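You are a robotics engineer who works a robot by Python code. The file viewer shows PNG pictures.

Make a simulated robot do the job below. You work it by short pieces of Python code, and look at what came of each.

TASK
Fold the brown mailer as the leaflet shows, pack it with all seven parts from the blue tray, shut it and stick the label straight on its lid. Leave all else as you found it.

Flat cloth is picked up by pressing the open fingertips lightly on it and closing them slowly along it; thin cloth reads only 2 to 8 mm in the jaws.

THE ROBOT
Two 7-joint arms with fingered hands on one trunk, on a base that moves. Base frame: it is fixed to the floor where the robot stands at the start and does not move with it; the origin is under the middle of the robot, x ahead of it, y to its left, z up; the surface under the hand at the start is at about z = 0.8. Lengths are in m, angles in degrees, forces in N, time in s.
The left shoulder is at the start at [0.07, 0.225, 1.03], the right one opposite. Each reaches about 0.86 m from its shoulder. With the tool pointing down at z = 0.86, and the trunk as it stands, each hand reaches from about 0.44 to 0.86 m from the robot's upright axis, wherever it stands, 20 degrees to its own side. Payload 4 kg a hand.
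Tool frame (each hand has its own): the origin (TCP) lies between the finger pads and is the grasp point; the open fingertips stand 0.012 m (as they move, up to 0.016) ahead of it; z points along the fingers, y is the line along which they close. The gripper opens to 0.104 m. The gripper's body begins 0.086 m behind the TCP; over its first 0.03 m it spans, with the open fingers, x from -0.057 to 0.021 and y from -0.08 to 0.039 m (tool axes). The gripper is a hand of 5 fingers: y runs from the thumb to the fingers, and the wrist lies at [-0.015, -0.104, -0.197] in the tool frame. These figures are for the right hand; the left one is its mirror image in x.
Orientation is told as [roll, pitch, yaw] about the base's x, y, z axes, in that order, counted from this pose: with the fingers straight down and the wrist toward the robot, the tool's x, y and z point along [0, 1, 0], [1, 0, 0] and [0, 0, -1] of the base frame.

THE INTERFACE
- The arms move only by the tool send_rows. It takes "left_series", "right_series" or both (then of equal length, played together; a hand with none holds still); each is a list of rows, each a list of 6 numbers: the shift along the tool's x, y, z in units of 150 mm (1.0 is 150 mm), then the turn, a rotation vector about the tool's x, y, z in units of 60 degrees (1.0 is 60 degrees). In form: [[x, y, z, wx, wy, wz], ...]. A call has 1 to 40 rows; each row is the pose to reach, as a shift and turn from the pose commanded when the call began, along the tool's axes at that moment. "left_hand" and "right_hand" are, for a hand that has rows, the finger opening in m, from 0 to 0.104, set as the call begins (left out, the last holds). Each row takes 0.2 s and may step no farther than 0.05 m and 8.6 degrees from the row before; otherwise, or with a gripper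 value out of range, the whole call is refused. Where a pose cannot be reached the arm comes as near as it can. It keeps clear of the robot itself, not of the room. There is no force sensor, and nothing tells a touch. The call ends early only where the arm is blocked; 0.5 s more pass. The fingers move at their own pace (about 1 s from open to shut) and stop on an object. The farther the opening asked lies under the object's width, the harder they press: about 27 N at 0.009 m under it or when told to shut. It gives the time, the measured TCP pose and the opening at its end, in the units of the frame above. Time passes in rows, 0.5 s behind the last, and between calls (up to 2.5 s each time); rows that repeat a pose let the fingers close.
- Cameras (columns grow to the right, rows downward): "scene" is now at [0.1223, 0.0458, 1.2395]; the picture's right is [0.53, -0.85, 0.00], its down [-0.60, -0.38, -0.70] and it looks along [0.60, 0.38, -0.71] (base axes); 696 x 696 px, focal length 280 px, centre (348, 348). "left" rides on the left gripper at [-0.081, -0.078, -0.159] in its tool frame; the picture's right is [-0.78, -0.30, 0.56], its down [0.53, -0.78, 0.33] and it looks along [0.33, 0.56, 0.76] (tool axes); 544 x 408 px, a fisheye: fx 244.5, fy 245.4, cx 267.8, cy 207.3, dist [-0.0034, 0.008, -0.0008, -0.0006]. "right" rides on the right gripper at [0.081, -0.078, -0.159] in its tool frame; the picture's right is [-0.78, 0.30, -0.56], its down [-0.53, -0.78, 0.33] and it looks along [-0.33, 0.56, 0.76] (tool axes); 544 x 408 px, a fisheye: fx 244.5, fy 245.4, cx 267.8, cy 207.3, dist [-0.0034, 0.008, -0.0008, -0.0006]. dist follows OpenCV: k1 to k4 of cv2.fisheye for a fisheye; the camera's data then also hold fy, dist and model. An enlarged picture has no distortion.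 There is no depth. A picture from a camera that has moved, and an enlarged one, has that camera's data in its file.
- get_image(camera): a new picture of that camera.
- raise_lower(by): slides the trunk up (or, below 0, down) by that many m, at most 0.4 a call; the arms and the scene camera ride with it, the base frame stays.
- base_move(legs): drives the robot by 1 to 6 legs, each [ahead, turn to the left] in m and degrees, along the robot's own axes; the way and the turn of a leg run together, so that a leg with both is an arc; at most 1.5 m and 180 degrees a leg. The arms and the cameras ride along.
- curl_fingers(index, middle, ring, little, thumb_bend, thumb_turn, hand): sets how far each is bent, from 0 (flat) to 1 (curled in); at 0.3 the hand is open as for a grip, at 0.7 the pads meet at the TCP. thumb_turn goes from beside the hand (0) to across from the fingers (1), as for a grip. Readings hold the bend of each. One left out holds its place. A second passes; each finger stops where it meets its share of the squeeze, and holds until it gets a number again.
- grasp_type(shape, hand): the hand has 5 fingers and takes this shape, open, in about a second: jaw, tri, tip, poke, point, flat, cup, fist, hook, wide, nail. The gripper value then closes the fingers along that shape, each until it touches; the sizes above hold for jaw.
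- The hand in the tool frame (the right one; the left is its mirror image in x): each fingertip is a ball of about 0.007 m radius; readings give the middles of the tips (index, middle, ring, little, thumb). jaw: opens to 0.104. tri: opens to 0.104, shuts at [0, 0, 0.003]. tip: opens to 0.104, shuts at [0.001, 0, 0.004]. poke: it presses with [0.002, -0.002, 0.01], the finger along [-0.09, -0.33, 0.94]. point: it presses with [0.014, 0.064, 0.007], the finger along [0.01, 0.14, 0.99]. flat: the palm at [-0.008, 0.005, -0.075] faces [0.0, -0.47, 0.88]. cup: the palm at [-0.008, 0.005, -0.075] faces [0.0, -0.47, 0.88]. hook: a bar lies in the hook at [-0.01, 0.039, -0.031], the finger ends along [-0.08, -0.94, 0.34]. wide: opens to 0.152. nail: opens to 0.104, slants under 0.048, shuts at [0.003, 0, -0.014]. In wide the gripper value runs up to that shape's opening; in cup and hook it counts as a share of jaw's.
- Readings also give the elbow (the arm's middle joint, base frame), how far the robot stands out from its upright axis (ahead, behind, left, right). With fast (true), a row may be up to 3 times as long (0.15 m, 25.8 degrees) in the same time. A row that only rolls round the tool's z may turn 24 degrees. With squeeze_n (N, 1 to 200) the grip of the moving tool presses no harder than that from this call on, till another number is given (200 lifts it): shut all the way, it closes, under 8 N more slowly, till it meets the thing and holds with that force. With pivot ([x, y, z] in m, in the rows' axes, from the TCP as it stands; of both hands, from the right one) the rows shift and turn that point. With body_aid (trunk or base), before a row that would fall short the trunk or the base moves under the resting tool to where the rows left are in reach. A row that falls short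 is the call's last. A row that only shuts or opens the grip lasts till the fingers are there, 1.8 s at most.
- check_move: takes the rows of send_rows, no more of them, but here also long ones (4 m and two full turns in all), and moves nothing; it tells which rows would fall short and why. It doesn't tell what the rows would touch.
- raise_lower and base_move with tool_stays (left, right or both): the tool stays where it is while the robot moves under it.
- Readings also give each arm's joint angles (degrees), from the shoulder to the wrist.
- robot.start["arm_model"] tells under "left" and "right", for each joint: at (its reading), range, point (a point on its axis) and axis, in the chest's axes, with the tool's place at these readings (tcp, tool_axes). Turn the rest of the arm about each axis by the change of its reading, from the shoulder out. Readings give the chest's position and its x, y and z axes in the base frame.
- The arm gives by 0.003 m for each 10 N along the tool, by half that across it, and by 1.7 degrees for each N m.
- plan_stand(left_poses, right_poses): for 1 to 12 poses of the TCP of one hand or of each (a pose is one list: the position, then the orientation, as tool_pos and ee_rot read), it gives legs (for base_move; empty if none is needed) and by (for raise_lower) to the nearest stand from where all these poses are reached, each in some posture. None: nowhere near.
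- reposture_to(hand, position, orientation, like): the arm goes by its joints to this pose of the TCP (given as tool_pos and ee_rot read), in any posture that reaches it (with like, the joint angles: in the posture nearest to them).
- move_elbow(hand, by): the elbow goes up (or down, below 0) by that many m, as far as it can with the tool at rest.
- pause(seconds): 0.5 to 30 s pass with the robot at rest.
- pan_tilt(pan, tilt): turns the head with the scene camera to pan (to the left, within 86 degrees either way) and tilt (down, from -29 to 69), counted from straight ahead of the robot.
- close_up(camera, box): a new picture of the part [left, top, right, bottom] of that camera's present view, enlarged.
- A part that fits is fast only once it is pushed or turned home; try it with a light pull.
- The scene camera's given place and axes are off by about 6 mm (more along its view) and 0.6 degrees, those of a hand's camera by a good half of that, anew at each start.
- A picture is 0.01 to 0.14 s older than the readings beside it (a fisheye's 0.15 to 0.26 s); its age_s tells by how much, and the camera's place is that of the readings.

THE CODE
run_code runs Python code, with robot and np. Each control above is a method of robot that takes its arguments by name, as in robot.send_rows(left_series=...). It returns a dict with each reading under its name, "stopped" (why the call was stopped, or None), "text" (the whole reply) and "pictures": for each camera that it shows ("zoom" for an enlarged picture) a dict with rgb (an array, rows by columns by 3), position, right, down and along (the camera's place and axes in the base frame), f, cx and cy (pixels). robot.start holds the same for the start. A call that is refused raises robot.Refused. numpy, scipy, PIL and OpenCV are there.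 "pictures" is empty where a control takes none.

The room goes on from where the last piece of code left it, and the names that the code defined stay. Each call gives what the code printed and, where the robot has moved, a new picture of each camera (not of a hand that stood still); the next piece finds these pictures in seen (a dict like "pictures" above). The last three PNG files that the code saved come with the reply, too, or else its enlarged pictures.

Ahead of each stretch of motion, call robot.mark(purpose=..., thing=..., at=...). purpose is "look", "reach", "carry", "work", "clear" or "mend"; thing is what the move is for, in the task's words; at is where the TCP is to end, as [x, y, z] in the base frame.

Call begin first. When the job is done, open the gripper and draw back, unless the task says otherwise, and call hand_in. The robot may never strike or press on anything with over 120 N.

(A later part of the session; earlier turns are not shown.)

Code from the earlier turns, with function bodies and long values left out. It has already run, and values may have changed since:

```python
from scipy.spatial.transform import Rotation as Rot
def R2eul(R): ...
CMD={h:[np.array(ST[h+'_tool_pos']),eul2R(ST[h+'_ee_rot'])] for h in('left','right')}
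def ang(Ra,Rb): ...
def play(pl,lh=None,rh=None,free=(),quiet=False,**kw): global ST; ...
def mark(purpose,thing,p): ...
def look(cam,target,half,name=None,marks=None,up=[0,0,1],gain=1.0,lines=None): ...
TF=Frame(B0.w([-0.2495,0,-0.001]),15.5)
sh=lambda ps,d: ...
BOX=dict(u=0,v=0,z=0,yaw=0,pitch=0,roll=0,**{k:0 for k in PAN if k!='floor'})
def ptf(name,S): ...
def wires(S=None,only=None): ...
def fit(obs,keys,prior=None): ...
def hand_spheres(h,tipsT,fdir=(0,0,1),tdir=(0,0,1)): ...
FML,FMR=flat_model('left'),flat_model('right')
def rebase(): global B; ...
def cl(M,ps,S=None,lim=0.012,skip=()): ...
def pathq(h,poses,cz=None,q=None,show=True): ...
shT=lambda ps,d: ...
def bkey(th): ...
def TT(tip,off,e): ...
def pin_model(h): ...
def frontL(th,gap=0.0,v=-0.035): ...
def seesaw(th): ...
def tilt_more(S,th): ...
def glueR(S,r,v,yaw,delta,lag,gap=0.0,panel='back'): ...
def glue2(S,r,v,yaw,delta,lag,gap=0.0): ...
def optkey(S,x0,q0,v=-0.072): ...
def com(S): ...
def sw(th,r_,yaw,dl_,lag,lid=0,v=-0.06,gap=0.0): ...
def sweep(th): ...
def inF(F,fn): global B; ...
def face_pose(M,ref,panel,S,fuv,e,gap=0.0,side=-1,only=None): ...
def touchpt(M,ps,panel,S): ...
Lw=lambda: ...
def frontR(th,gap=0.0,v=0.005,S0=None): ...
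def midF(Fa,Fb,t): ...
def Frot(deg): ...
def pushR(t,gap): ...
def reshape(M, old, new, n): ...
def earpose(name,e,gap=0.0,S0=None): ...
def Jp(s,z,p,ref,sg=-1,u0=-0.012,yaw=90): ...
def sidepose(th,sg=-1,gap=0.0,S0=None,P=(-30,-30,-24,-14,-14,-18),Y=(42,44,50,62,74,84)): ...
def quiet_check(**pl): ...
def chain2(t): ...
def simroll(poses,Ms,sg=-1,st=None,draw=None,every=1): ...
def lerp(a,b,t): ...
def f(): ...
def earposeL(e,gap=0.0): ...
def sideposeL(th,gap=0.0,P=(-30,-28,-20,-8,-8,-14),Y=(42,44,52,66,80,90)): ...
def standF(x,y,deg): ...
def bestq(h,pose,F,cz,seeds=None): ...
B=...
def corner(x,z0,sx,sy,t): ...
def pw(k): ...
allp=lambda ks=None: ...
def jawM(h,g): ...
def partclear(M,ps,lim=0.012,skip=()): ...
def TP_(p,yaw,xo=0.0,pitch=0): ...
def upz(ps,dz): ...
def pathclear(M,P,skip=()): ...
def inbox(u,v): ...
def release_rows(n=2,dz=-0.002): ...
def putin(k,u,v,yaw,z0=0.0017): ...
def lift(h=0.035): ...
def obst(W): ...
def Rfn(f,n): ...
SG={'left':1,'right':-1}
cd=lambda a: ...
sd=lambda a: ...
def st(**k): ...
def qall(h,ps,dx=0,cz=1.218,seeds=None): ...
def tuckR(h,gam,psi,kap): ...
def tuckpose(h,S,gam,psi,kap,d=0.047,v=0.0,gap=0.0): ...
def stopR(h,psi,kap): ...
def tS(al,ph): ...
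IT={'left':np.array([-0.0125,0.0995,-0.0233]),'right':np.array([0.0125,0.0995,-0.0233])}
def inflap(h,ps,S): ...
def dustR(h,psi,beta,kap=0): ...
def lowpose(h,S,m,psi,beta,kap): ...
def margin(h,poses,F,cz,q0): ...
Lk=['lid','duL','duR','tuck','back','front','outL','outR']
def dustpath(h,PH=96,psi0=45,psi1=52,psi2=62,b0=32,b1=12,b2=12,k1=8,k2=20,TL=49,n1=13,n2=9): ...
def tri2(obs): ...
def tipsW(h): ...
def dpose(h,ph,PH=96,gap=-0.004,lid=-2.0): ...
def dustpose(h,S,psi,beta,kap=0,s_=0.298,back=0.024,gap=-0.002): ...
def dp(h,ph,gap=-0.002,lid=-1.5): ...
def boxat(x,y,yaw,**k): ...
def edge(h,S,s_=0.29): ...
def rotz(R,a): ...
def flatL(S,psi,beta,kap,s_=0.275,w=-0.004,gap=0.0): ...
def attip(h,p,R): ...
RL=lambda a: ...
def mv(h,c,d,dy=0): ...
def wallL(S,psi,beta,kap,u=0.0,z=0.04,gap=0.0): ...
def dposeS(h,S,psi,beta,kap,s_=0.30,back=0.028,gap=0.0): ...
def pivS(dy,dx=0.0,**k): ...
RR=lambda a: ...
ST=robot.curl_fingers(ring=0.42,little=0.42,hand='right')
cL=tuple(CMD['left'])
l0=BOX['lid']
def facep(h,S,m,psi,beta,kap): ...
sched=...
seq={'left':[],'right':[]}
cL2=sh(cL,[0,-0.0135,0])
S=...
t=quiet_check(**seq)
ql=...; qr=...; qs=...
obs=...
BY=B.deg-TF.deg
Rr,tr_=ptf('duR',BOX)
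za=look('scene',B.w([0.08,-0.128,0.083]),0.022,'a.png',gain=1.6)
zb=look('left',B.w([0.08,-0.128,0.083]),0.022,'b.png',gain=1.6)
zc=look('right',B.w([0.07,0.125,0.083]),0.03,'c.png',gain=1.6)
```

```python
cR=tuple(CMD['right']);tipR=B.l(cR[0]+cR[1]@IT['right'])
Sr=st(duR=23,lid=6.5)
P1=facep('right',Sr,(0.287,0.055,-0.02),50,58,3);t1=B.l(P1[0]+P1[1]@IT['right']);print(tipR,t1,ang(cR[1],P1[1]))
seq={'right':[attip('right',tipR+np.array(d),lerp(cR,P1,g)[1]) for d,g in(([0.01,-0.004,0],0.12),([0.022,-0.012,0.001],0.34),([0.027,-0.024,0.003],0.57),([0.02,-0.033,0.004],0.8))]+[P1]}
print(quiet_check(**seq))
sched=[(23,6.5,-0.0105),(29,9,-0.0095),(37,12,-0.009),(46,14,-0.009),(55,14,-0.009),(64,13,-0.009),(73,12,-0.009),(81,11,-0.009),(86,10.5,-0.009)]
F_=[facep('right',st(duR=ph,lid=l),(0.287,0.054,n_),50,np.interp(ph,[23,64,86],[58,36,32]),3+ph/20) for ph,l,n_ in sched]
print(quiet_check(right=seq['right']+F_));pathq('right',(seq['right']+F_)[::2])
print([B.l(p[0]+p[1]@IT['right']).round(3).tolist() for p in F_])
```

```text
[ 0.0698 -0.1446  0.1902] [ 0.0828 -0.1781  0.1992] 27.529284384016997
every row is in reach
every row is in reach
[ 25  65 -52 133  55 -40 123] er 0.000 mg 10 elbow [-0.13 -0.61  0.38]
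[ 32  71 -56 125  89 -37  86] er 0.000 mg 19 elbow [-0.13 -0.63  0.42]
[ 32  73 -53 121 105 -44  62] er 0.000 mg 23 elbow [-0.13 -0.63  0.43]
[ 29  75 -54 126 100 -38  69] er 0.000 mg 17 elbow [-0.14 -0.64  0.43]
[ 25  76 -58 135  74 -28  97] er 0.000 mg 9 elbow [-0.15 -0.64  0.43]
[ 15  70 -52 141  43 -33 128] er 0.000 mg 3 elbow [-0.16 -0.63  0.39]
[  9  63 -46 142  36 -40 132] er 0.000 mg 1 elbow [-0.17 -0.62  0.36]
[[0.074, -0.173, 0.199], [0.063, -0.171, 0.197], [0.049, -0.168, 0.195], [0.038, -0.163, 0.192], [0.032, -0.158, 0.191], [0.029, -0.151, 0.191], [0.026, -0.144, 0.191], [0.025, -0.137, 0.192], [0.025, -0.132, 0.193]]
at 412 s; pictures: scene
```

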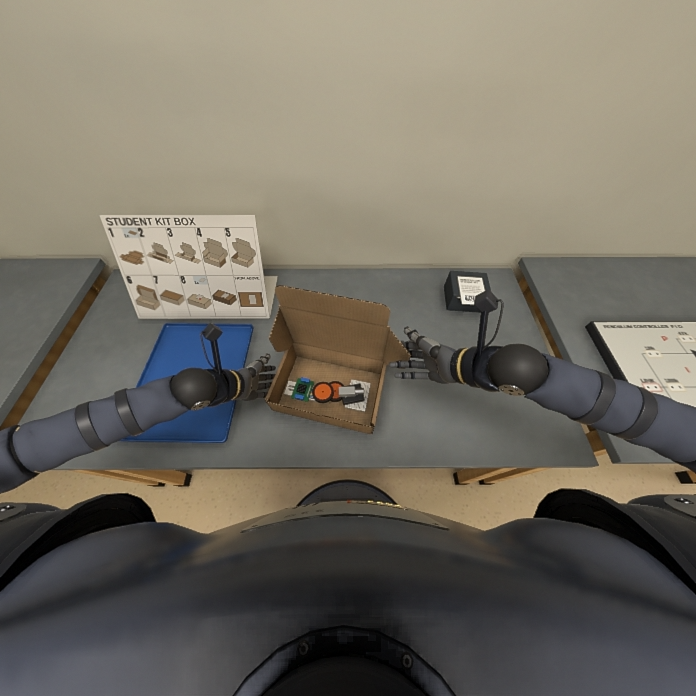

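```python
mark('mend','dust flaps of the mailer',P1[0])
play(seq)
TW=np.vstack([tipsW('left'),tipsW('right')]);S=Sr
qs=look('scene',B.w([0.04,0,0.13]),0.25,'a.png',gain=1.3,marks=TW,lines=wires(S,Lk))
ql=look('left',B.w([0.04,-0.08,0.14]),0.2,'b.png',gain=1.3,marks=TW,lines=wires(S,Lk))
qr=look('right',B.w([0.02,-0.03,0.13]),0.22,'c.png',gain=1.3,marks=TW,lines=wires(S,Lk))
```

```text
right at [ 0.0044 -0.1956  0.2482] err mm [-0.3  0.3  2. ] deg 0.3 gap 0.0392 q [ 33  73 -54 121 105 -44  62] chest 1.316
at 413 s; pictures: scene, right, a.png, b.png, c.png
```

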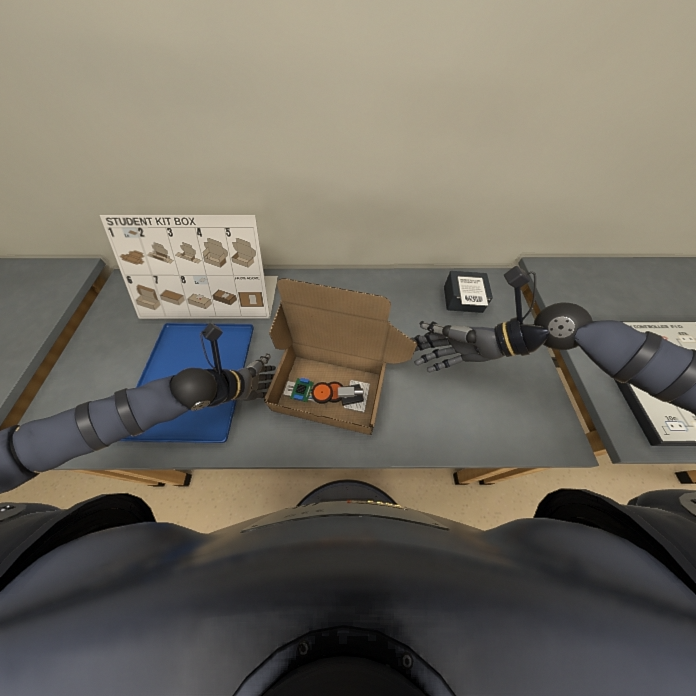

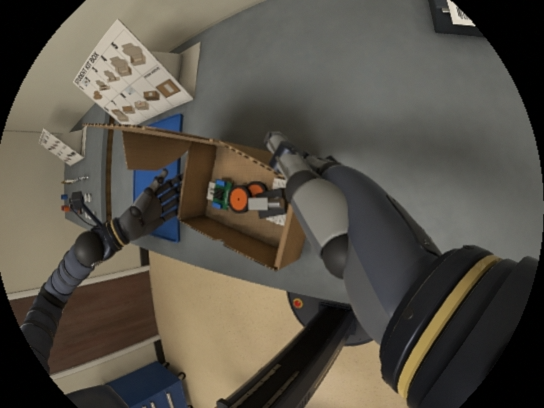

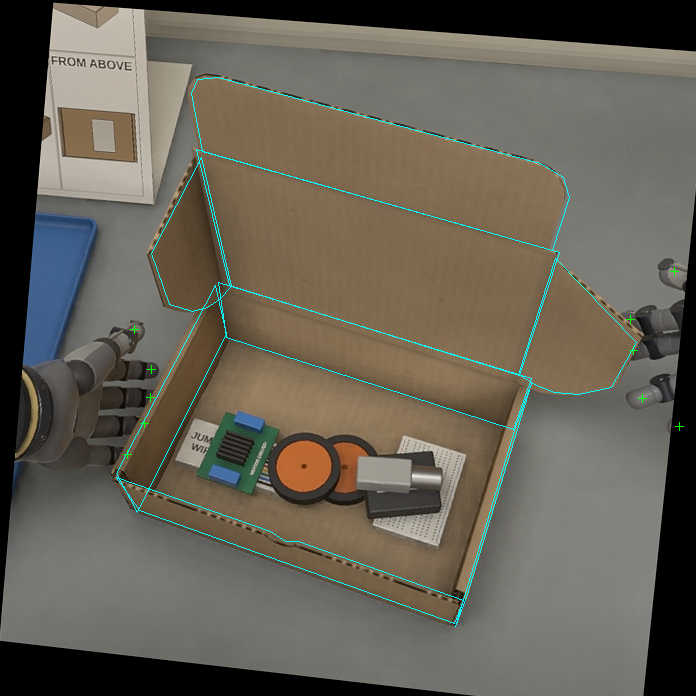

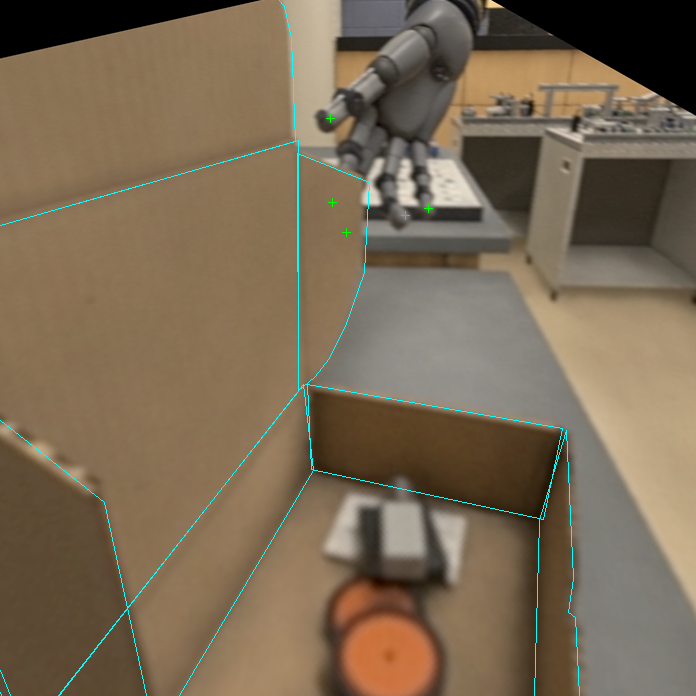

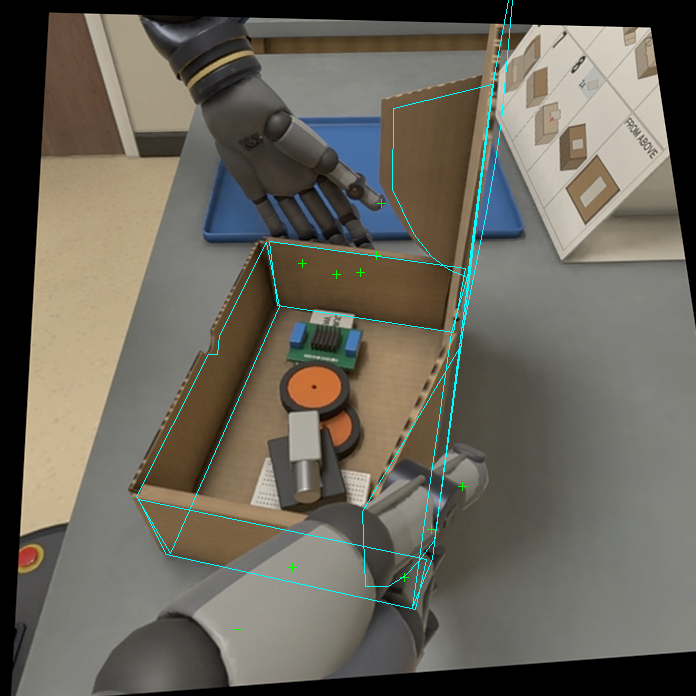

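```python
sched=[(23,6.5,-0.0105),(29,9,-0.0095),(37,12,-0.009),(46,14,-0.009),(55,14,-0.009),(60,13.5,-0.009)]
F_=[facep('right',st(duR=ph,lid=l),(0.287,0.053,n_),np.interp(ph,[23,86],[50,58]),np.interp(ph,[23,64,86],[58,36,32]),3+ph/20) for ph,l,n_ in sched]
mark('work','dust flaps of the mailer',F_[-1][0])
play({'right':F_})
TW=np.vstack([tipsW('left'),tipsW('right')]);S=st(duR=60,lid=13.5)
qs=look('scene',B.w([0.04,0,0.13]),0.25,'a.png',gain=1.3,marks=TW,lines=wires(S,Lk))
ql=look('left',B.w([0.04,-0.08,0.14]),0.2,'b.png',gain=1.3,marks=TW,lines=wires(S,Lk))
qr=look('right',B.w([0.02,0.0,0.13]),0.22,'c.png',gain=1.3,marks=TW,lines=wires(S,Lk))
```

```text
right at [-0.0452 -0.1451  0.2452] err mm [-0.4 -0.6  0.9] deg 0.2 gap 0.0393 q [ 25  71 -57 140  56 -37 123] chest 1.316
at 415 s; pictures: scene, right, a.png, b.png, c.png
```

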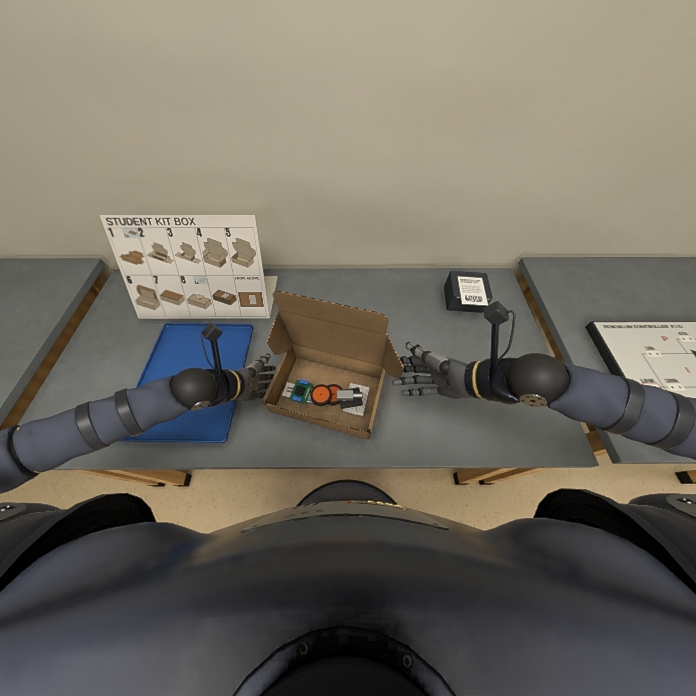

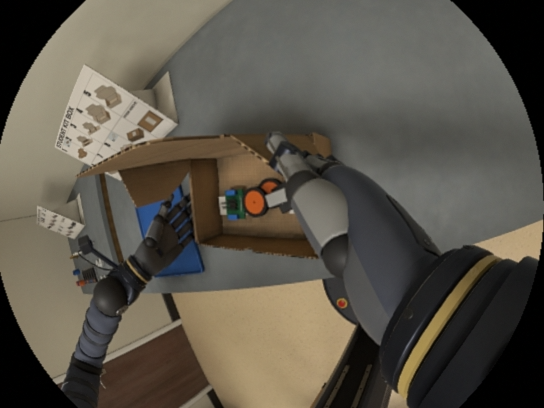

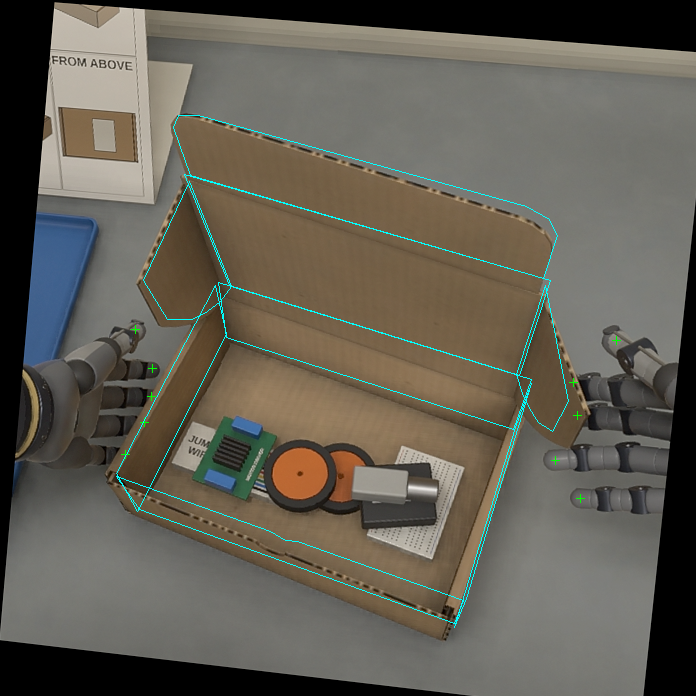

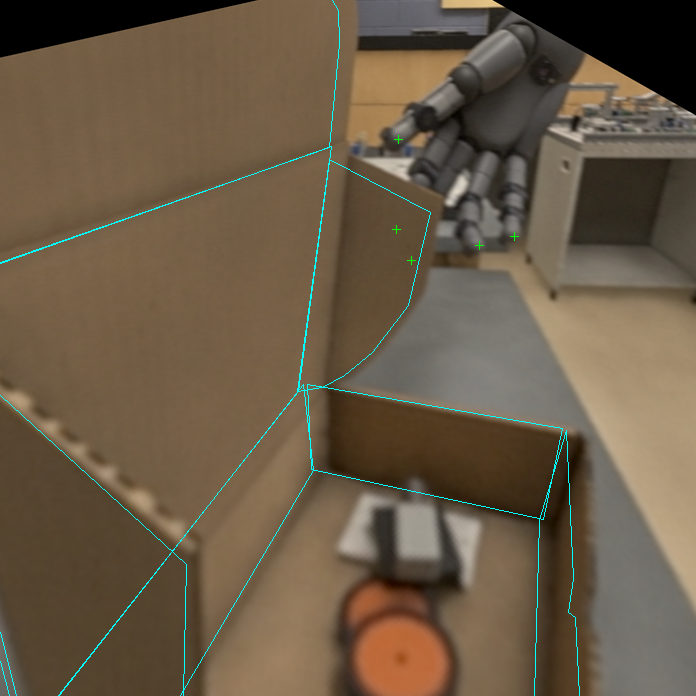

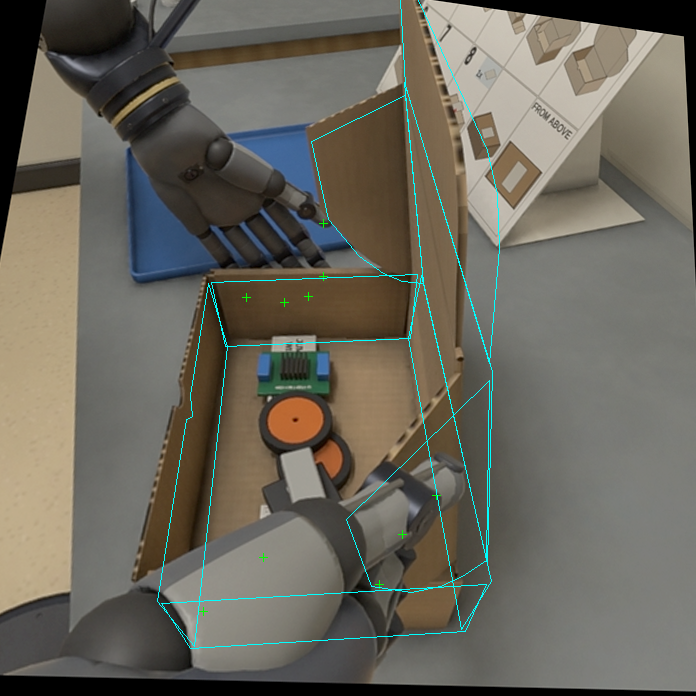

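```python
obs=[(qs,138,282,'duL',(0.303,0.1885)),(qs,587,412,'duR',(0.303,-0.1885)),(qs,572,449,'duR',(0.238,-0.1885)),(qs,196,116,'tuck',(0.405,0.097)),(qs,522,216,'tuck',(0.405,-0.097)),(qs,183,176,'lid',(0.334,0.1215)),(qs,547,290,'lid',(0.334,-0.1215)),
(qs,107,479,'front',(-0.1645,0.131)),(qs,452,618,'front',(-0.1645,-0.131)),(qs,129,513,'front',(-0.0865,0.131)),(qs,445,640,'front',(-0.0865,-0.131)),
(ql,443,196,'duR',(0.303,-0.1885)),(ql,423,296,'duR',(0.238,-0.1885)),(ql,590,440,'front',(-0.1645,-0.131)),(ql,195,541,'duL',(0.303,0.1885)),(ql,350,143,'lid',(0.334,-0.1215)),
(qr,306,130,'duL',(0.303,0.1885)),(qr,203,272,'front',(-0.1645,0.131)),(qr,459,358,'lid',(0.334,-0.1215)),(qr,133,578,'front',(-0.1645,-0.131))]
BOX.update(duR=50,back=89,lid=10)
fit(obs,['u','v','yaw','lid','duL','duR','tuck'])
rebase();BY=B.deg-TF.deg;print(TF.l(B.w([0,0,0])),BY)
for h in SG: print(h,B.l(tipsW(h)).round(3).tolist())
Rr,tr_=ptf('duR',BOX);print(((B.l(tipsW('right'))-tr_)@Rr).round(3),ST['right_fingertips'])
za=look('left',B.w([0.08,-0.128,0.083]),0.025,'b.png',gain=1.6)
zc=look('right',B.w([0.07,0.125,0.083]),0.03,'c.png',gain=1.6)
```

```text
{'u': -0.0096, 'v': 0.0031, 'yaw': -2.3, 'lid': 7.9, 'duL': 83.5, 'duR': 45.9, 'tuck': -0.4} res mm [1.3 1.5 4.1 0.7 0.8 1.3 2.1 1.3 3.3 0.8 3.9 3.1 0.8 1.8 2.7 0.9 3.5 5.8 4.2 6.4]
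[0.1799 0.0569 0.001 ] -16.374280041794286
left [[0.01, 0.151, 0.061], [-0.004, 0.148, 0.041], [-0.026, 0.142, 0.038], [-0.059, 0.139, 0.049], [0.012, 0.155, 0.115]]
right [[0.047, -0.156, 0.191], [0.039, -0.165, 0.168], [-0.005, -0.161, 0.185], [-0.024, -0.181, 0.187], [0.053, -0.169, 0.244]]
[[ 0.283 -0.164 -0.008]
 [ 0.261 -0.179 -0.007]
 [ 0.282 -0.205  0.025]
 [ 0.287 -0.233  0.024]
 [ 0.334 -0.165 -0.026]] [[0.0111, 0.0918, -0.0178], [-0.013, 0.1019, -0.0165], [-0.0279, 0.0601, -0.0011], [-0.0478, 0.0443, -0.0126], [0.0412, 0.0568, -0.0469]]
at 415 s; pictures: b.png, c.png
```

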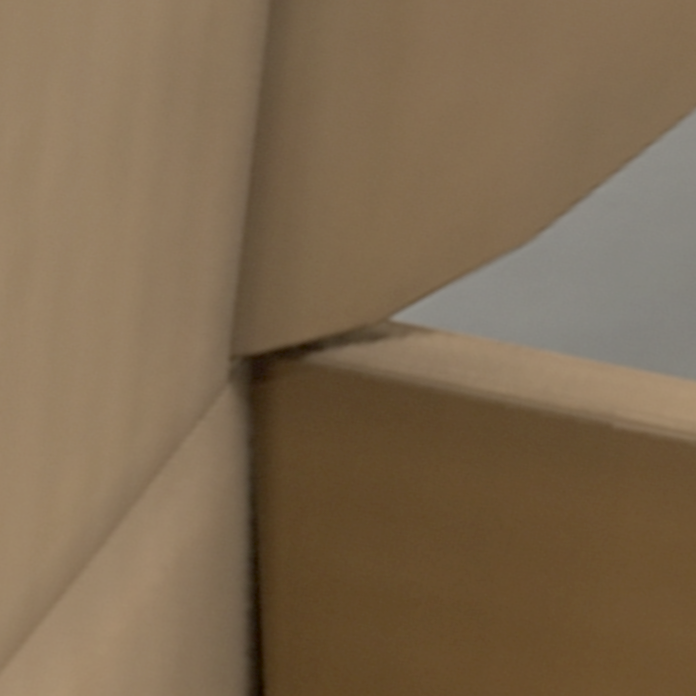

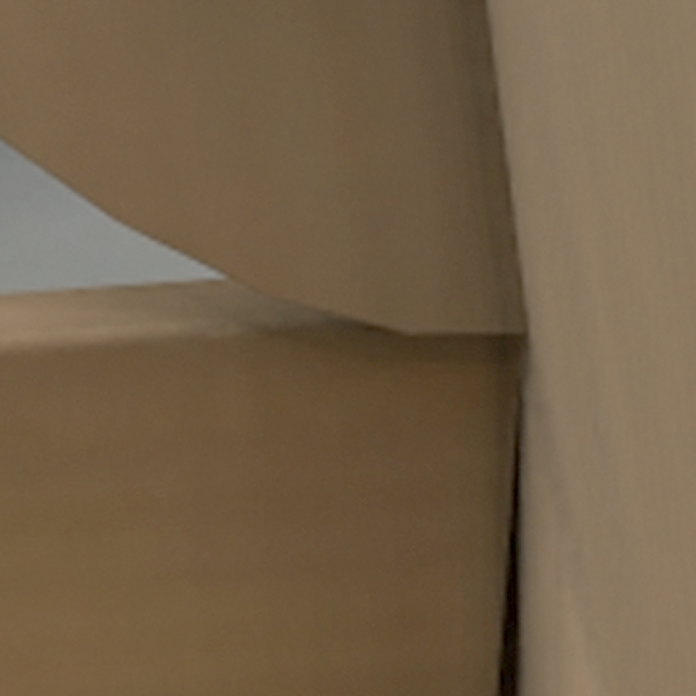

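```python
cL=tuple(CMD['left']);cR=tuple(CMD['right']);IT['right']=np.array([0.0111,0.0918,-0.0178])
print(R2eul(B.R.T@cR[1]).round(1),R2eul(B.R.T@dustR('right',54.7,40,6)).round(1),inflap('right',cR,BOX))
cpt=np.array([-0.055,0.134,0.048])
def rotabout(c,w,dy):
    Q=Rot.from_euler('z',dy,degrees=True).as_matrix();return (w+Q@(c[0]-w),Q@c[1])
sched=[(52,8.5,0),(59,9,0),(66,9,0.3),(73,8.5,1.5),(79,8,3.5),(84,7.5,5.8),(88,7,8),(91,7,9.5),(93,7,10)]
seq={'left':[],'right':[]}
for ph,l,dy in sched:
    S=pivS(dy,duR=ph,lid=l)
    seq['right'].append(facep('right',S,(0.283,0.045,-0.0075),np.interp(ph,[46,93],[55,57]),np.interp(ph,[46,70,93],[39,30,24]),6+(ph-46)/10))
    seq['left'].append(rotabout(cL,B.w(cpt),max(0,dy-1)))
print([TF.l(p[0]+p[1]@IT['right']).round(3).tolist() for p in [cR]+seq['right']])
print(quiet_check(**seq));pathq('right',seq['right'][::2]);pathq('left',seq['left'][::4])
```

```text
[65.1 46.3  4.1] [65.1 46.1  3.7] [ 0.2815 -0.1632 -0.0074]
[[0.182, -0.105, 0.191], [0.176, -0.102, 0.192], [0.173, -0.096, 0.191], [0.173, -0.091, 0.19], [0.178, -0.086, 0.19], [0.189, -0.081, 0.191], [0.2, -0.076, 0.191], [0.212, -0.071, 0.191], [0.219, -0.067, 0.191], [0.221, -0.065, 0.191]]
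every row is in reach
[ 19  68 -53 142  47 -40 131] er 0.000 mg 2 elbow [-0.11 -0.63  0.39]
[ 12  62 -47 144  39 -46 138] er 0.000 mg 0 elbow [-0.12 -0.62  0.36]
[ 11  57 -43 141  42 -50 134] er 0.000 mg 3 elbow [-0.13 -0.6   0.33]
[ 15  53 -42 136  50 -51 127] er 0.000 mg 7 elbow [-0.11 -0.59  0.32]
[ 15  50 -40 134  53 -53 124] er 0.000 mg 10 elbow [-0.11 -0.58  0.31]
[ 15  60 -55 121  37 -39 141] er 0.000 mg 22 elbow [-0.4   0.35  0.34]
[  9  57 -47 122  36 -43 140] er 0.000 mg 22 elbow [-0.41  0.34  0.33]
[  0  50 -37 123  30 -49 142] er 0.000 mg 21 elbow [-0.43  0.31  0.3 ]
at 415 s; pictures: scene
```

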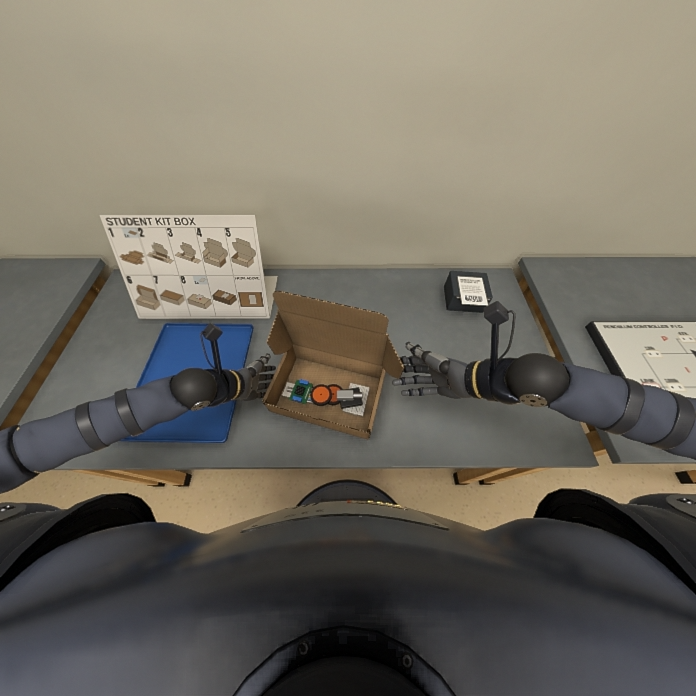

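```python
seq={'left':[],'right':[]}
for ph,l,dy in sched:
    S=pivS(dy,duR=ph,lid=l)
    seq['right'].append(facep('right',S,(0.283,0.045,-0.0075),np.interp(ph,[46,66,93],[55,58,57]),np.interp(ph,[46,70,93],[39,33,22]),6+(ph-46)/10))
    seq['left'].append(rotabout(cL,B.w(cpt),min(10,dy*1.1)))
t=quiet_check(**seq);print(t)
if 'every row' in t:
    mark('work','dust flaps of the mailer',seq['right'][-1][0])
    play(seq)
    TW=np.vstack([tipsW('left'),tipsW('right')])
    qs=look('scene',B.w([0.05,0,0.13]),0.25,'a.png',gain=1.3,marks=TW,lines=wires(S,Lk))
    ql=look('left',B.w([0.06,-0.05,0.14]),0.2,'b.png',gain=1.3,marks=TW,lines=wires(S,Lk))
    qr=look('right',B.w([0.03,0.03,0.13]),0.22,'c.png',gain=1.3,marks=TW,lines=wires(S,Lk))
```

```text
every row is in reach
left at [-0.0097  0.0853  0.1218] err mm [-0.7  0.5  1.1] deg 0.5 gap 0.0961 q [ 14  58 -54 123  25 -45 157] chest 1.315
right at [ 0.0044 -0.0939  0.2516] err mm [ 1.1 -1.6  0.6] deg 0.4 gap 0.039 q [ 28  57 -56 135  48 -46 137] chest 1.315
at 417 s; pictures: scene, right, left, a.png, b.png, c.png
```

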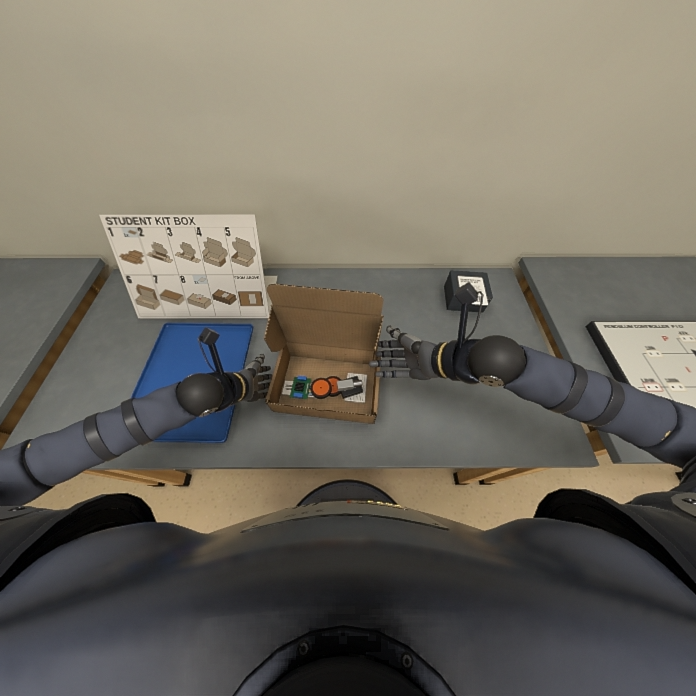

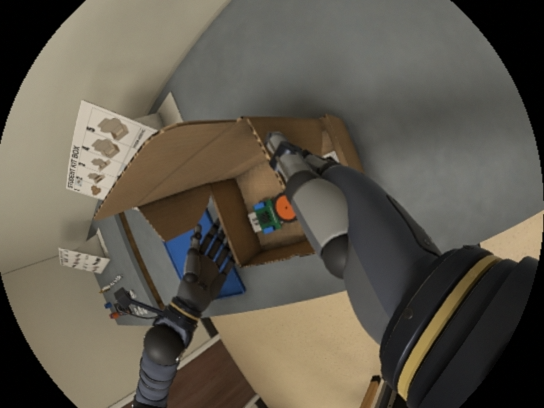

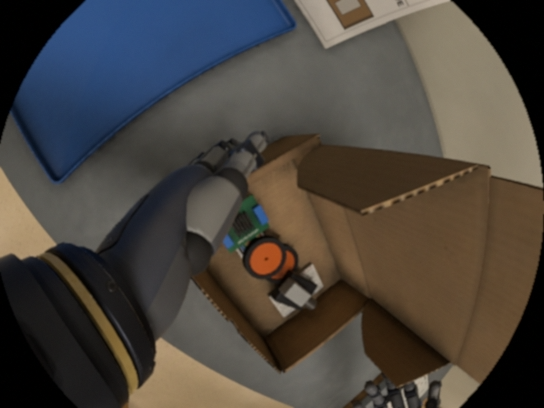

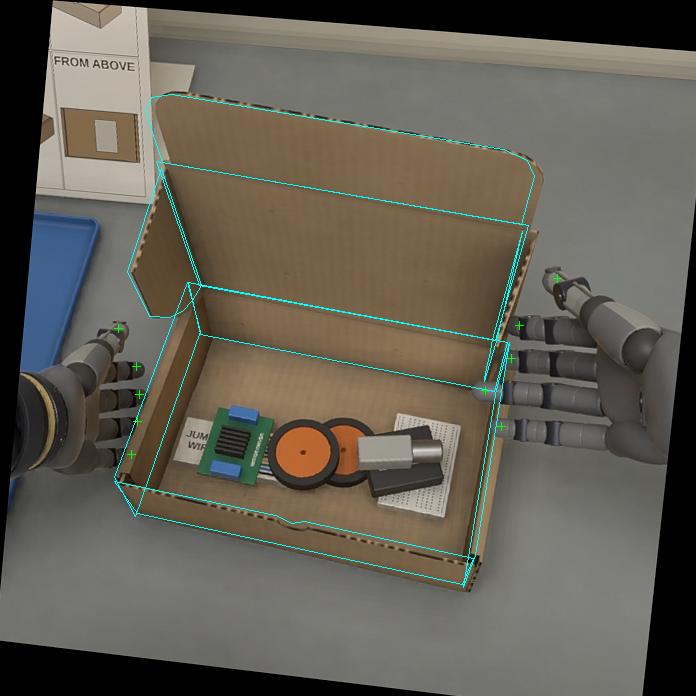

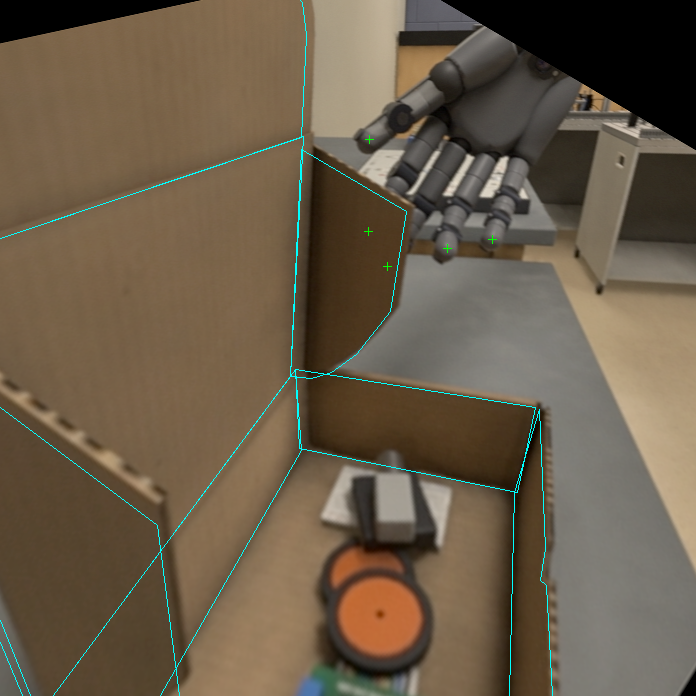

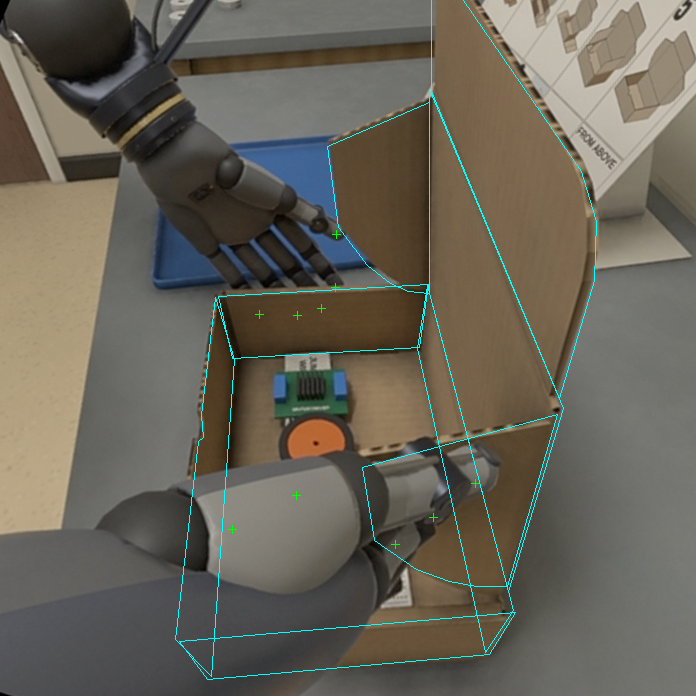

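```python
obs=[(qs,130,273,'duL',(0.303,0.1885)),(qs,503,338,'duR',(0.303,-0.1885)),(qs,178,93,'tuck',(0.405,0.097)),(qs,514,150,'tuck',(0.405,-0.097)),(qs,164,160,'lid',(0.334,0.1215)),(qs,538,230,'lid',(0.334,-0.1215)),
(qs,117,481,'front',(-0.1645,0.131)),(qs,480,565,'front',(-0.1645,-0.131)),(qs,139,516,'front',(-0.0865,0.131)),(qs,471,592,'front',(-0.0865,-0.131)),
(ql,413,206,'duR',(0.303,-0.1885)),(ql,398,309,'duR',(0.238,-0.1885)),(ql,548,406,'front',(-0.1645,-0.131)),(ql,161,497,'duL',(0.303,0.1885)),(ql,311,132,'lid',(0.334,-0.1215)),
(qr,328,143,'duL',(0.303,0.1885)),(qr,215,298,'front',(-0.1645,0.131)),(qr,558,406,'lid',(0.334,-0.1215)),(qr,360,453,'duR',(0.303,-0.1885))]
BOX.update(duR=95,back=89,lid=7,yaw=10,u=0.03,v=0.01)
fit(obs,['u','v','yaw','lid','duL','duR','tuck'])
rebase();BY=B.deg-TF.deg;print(TF.l(B.w([0,0,0])),BY)
for h in SG: print(h,B.l(tipsW(h)).round(3).tolist())
Rr,tr_=ptf('duR',BOX);print(((B.l(tipsW('right'))-tr_)@Rr).round(3),ST['right_fingertips'])
look('scene',B.w([0.04,-0.12,0.14]),0.09,'a.png',gain=1.4,lines=wires(BOX,['duR','spR']))
look('scene',B.w([0.04,0.12,0.13]),0.09,'b.png',gain=1.4,lines=wires(BOX,['duL','spL']))
look('left',B.w([0.06,0.122,0.09]),0.05,'c.png',gain=1.5)
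```

```text
{'u': 0.02, 'v': 0.007, 'yaw': 9.3, 'lid': 5.9, 'duL': 82.5, 'duR': 96.3, 'tuck': 0.3} res mm [2.4 4.5 1.6 1.  0.5 1.7 2.7 2.4 1.2 4.  2.7 1.9 1.6 2.  2.4 2.2 2.7 5.  5.2]
[0.201 0.058 0.001] -7.053535337360161
left [[0.012, 0.156, 0.062], [-0.002, 0.153, 0.041], [-0.024, 0.147, 0.039], [-0.056, 0.139, 0.05], [0.014, 0.161, 0.116]]
right [[0.036, -0.125, 0.191], [0.023, -0.125, 0.169], [-0.016, -0.111, 0.189], [-0.04, -0.125, 0.192], [0.04, -0.14, 0.243]]
[[ 0.282 -0.161 -0.01 ]
 [ 0.261 -0.176 -0.012]
 [ 0.285 -0.214 -0.002]
 [ 0.29  -0.236 -0.018]
 [ 0.333 -0.151 -0.024]] [[0.0103, 0.0927, -0.0203], [-0.0128, 0.1012, -0.0141], [-0.0279, 0.0601, -0.0011], [-0.0478, 0.0443, -0.0126], [0.0412, 0.0568, -0.0469]]
at 417 s; pictures: a.png, b.png, c.png
```

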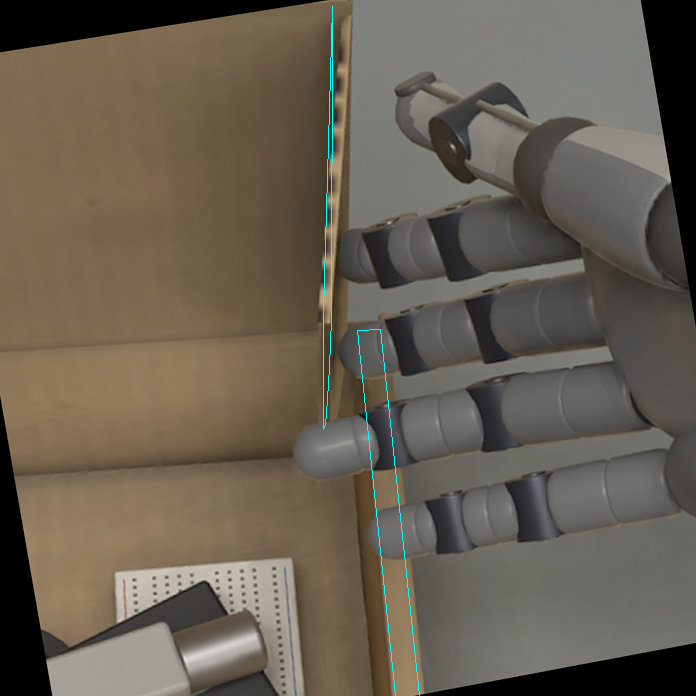

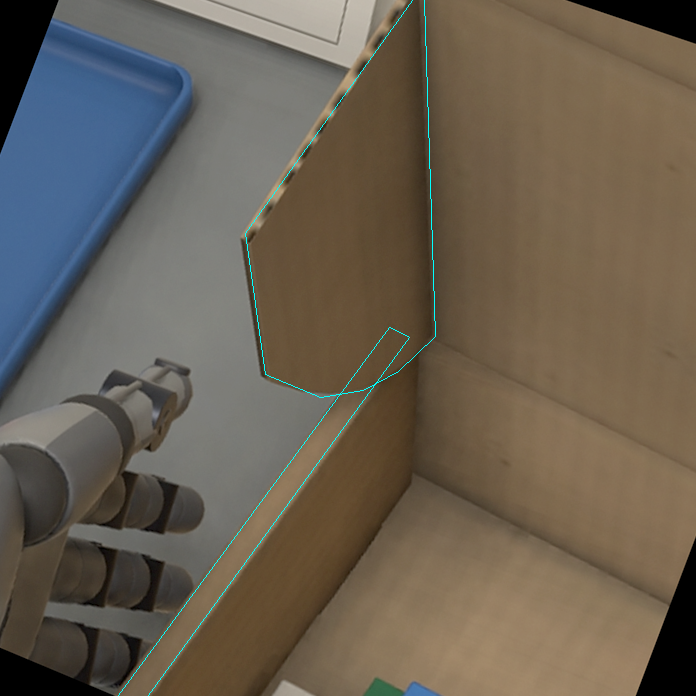

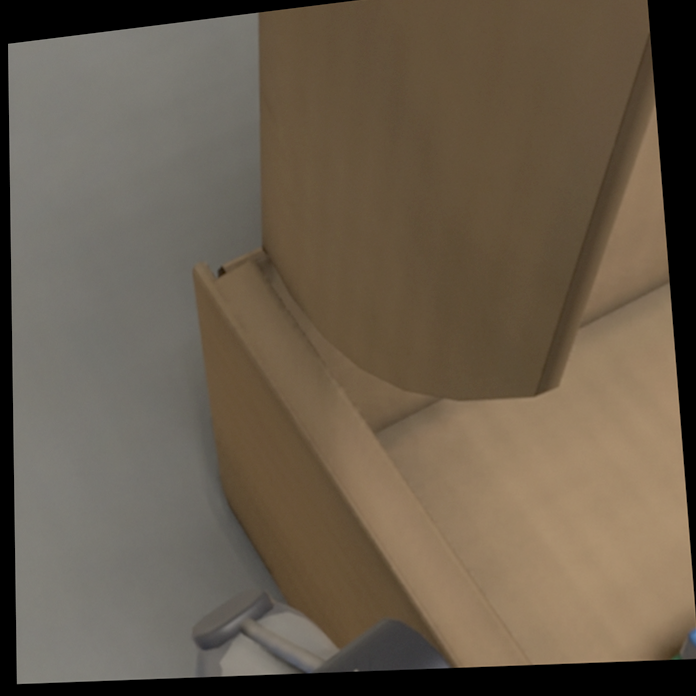

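```python
cL=tuple(CMD['left']);cR=tuple(CMD['right']);m=inflap('right',cR,BOX);print(m)
e0=(57,22.7,10.7)
seq={'right':[]}
for a in (0.06,0.16,0.29,0.43,0.57,0.71,0.84,0.94,1.0):
    S=st(lid=BOX['lid']+a*(50-BOX['lid']),back=89+min(a*4,1)*0.7)
    p=facep('right',S,(m[0],abs(m[1])-0.12,m[2]),57+3*a,22.7-2*a,10.7+7*a);seq['right'].append(p)
print(ang(cR[1],seq['right'][0][1]),[B.l(p[0]+p[1]@IT['right']).round(3).tolist() for p in [cR]+seq['right']])
FMR2=hand_spheres('right',ST['right_fingertips'],fdir=[[0,0.8,0.6],[0,0.8,0.6],[0,0.2,0.98],[0,-0.4,0.92]],tdir=(0.2,0.84,0.5))
print(cl(FMR2,seq['right'][-1],S,0.015),cl(FML,cL,S,0.015))
t=quiet_check(**seq);print(t);pathq('right',seq['right'][::2])
```

```text
[ 0.2817 -0.1627 -0.0054]
0.36430183613843864 [[0.035, -0.12, 0.19], [0.029, -0.12, 0.188], [0.02, -0.12, 0.182], [0.009, -0.12, 0.175], [-0.001, -0.12, 0.166], [-0.01, -0.12, 0.156], [-0.018, -0.12, 0.145], [-0.024, -0.12, 0.134], [-0.028, -0.12, 0.126], [-0.03, -0.12, 0.12]]
{'lid': 12, 'duR': -3, 'spR': 13, 'inR': 13} {'tuck': 7, 'feL': -3, 'beL': 14, 'duL': -5, 'outL': -6, 'spL': -6, 'inL': 0}
every row is in reach
[ 23  56 -52 135  48 -46 135] er 0.000 mg 8 elbow [-0.21 -0.57  0.34]
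[ 15  55 -48 137  45 -45 134] er 0.000 mg 7 elbow [-0.23 -0.57  0.32]
[  6  54 -44 136  42 -42 131] er 0.000 mg 7 elbow [-0.26 -0.57  0.31]
[ -1  52 -42 135  42 -39 127] er 0.000 mg 9 elbow [-0.29 -0.57  0.3 ]
[ -5  51 -40 133  43 -37 122] er 0.000 mg 11 elbow [-0.3  -0.56  0.3 ]
at 417 s; pictures: scene
```

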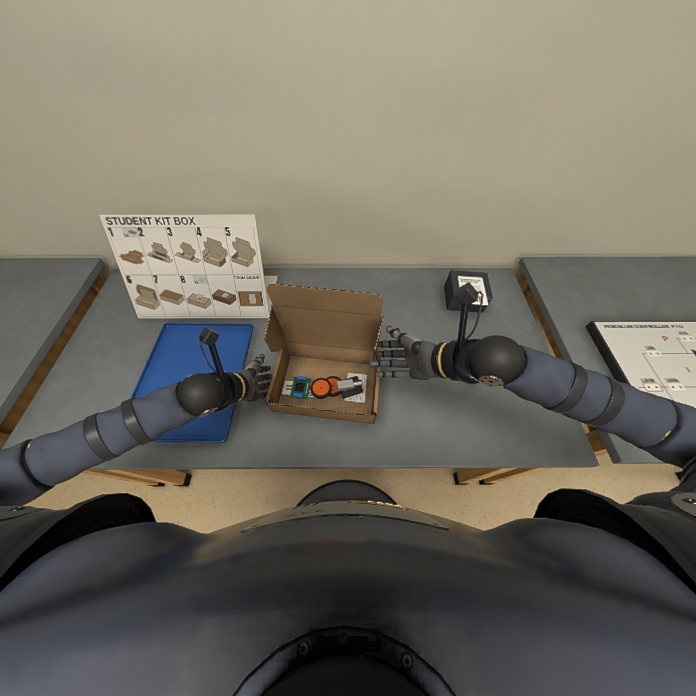

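```python
w=B.w([-0.056,0.139,0.05])
def leanL(dy,k):
    Q=Rot.from_euler('z',dy,degrees=True).as_matrix()@Rot.from_rotvec(B.R[:,0]*np.radians(-k)).as_matrix();return (w+Q@(cL[0]-w),Q@cL[1])
for dy,k in((-5,5),(-6,8),(-4,10)):
    p=leanL(dy,k);print(dy,k,cl(FML,p,S,0.015),B.l(p[0]+np.array(ST['left_fingertips'])@p[1].T)[:,1].round(3))
seq['left']=[leanL(-5*min(1,a),9*min(1,a)) for a in (0.12,0.3,0.5,0.7,0.88,1,1,1,1)]
t=quiet_check(**seq);print(t)
if 'every row' in t:
    mark('work','lid of the mailer',seq['right'][-1][0])
    play(seq)
    TW=np.vstack([tipsW('left'),tipsW('right')])
    qs=look('scene',B.w([-0.01,0,0.11]),0.22,'a.png',gain=1.3,marks=TW,lines=wires(S,Lk))
    ql=look('left',B.w([0.0,0.08,0.12]),0.15,'b.png',gain=1.3,marks=TW,lines=wires(S,Lk))
    qr=look('right',B.w([0.0,-0.05,0.13]),0.17,'c.png',gain=1.3,marks=TW,lines=wires(S,Lk))
```

```text
-5 5 {'feL': -1, 'beL': 8, 'duL': 0, 'outL': -4, 'spL': -3, 'inL': 2} [0.15  0.146 0.142 0.138 0.159]
-6 8 {'feL': -1, 'beL': 6, 'duL': 3, 'outL': -4, 'spL': -1, 'inL': 3} [0.149 0.145 0.141 0.137 0.161]
-4 10 {'feL': -1, 'beL': 8, 'duL': 5, 'outL': -4, 'spL': -1, 'inL': 2} [0.152 0.146 0.141 0.137 0.166]
every row is in reach
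right at [-0.0937 -0.0994  0.1883] err mm [-0.   1.   1.3] deg 0.2 gap 0.0387 q [ 10  59 -58 133  33 -30 141] chest 1.314
left at [-0.0202  0.0907  0.1296] err mm [-0.1  0.8  0.8] deg 0.3 gap 0.0961 q [ 17  64 -58 119  42 -29 146] chest 1.314
at 420 s; pictures: scene, right, left, a.png, b.png, c.png
```

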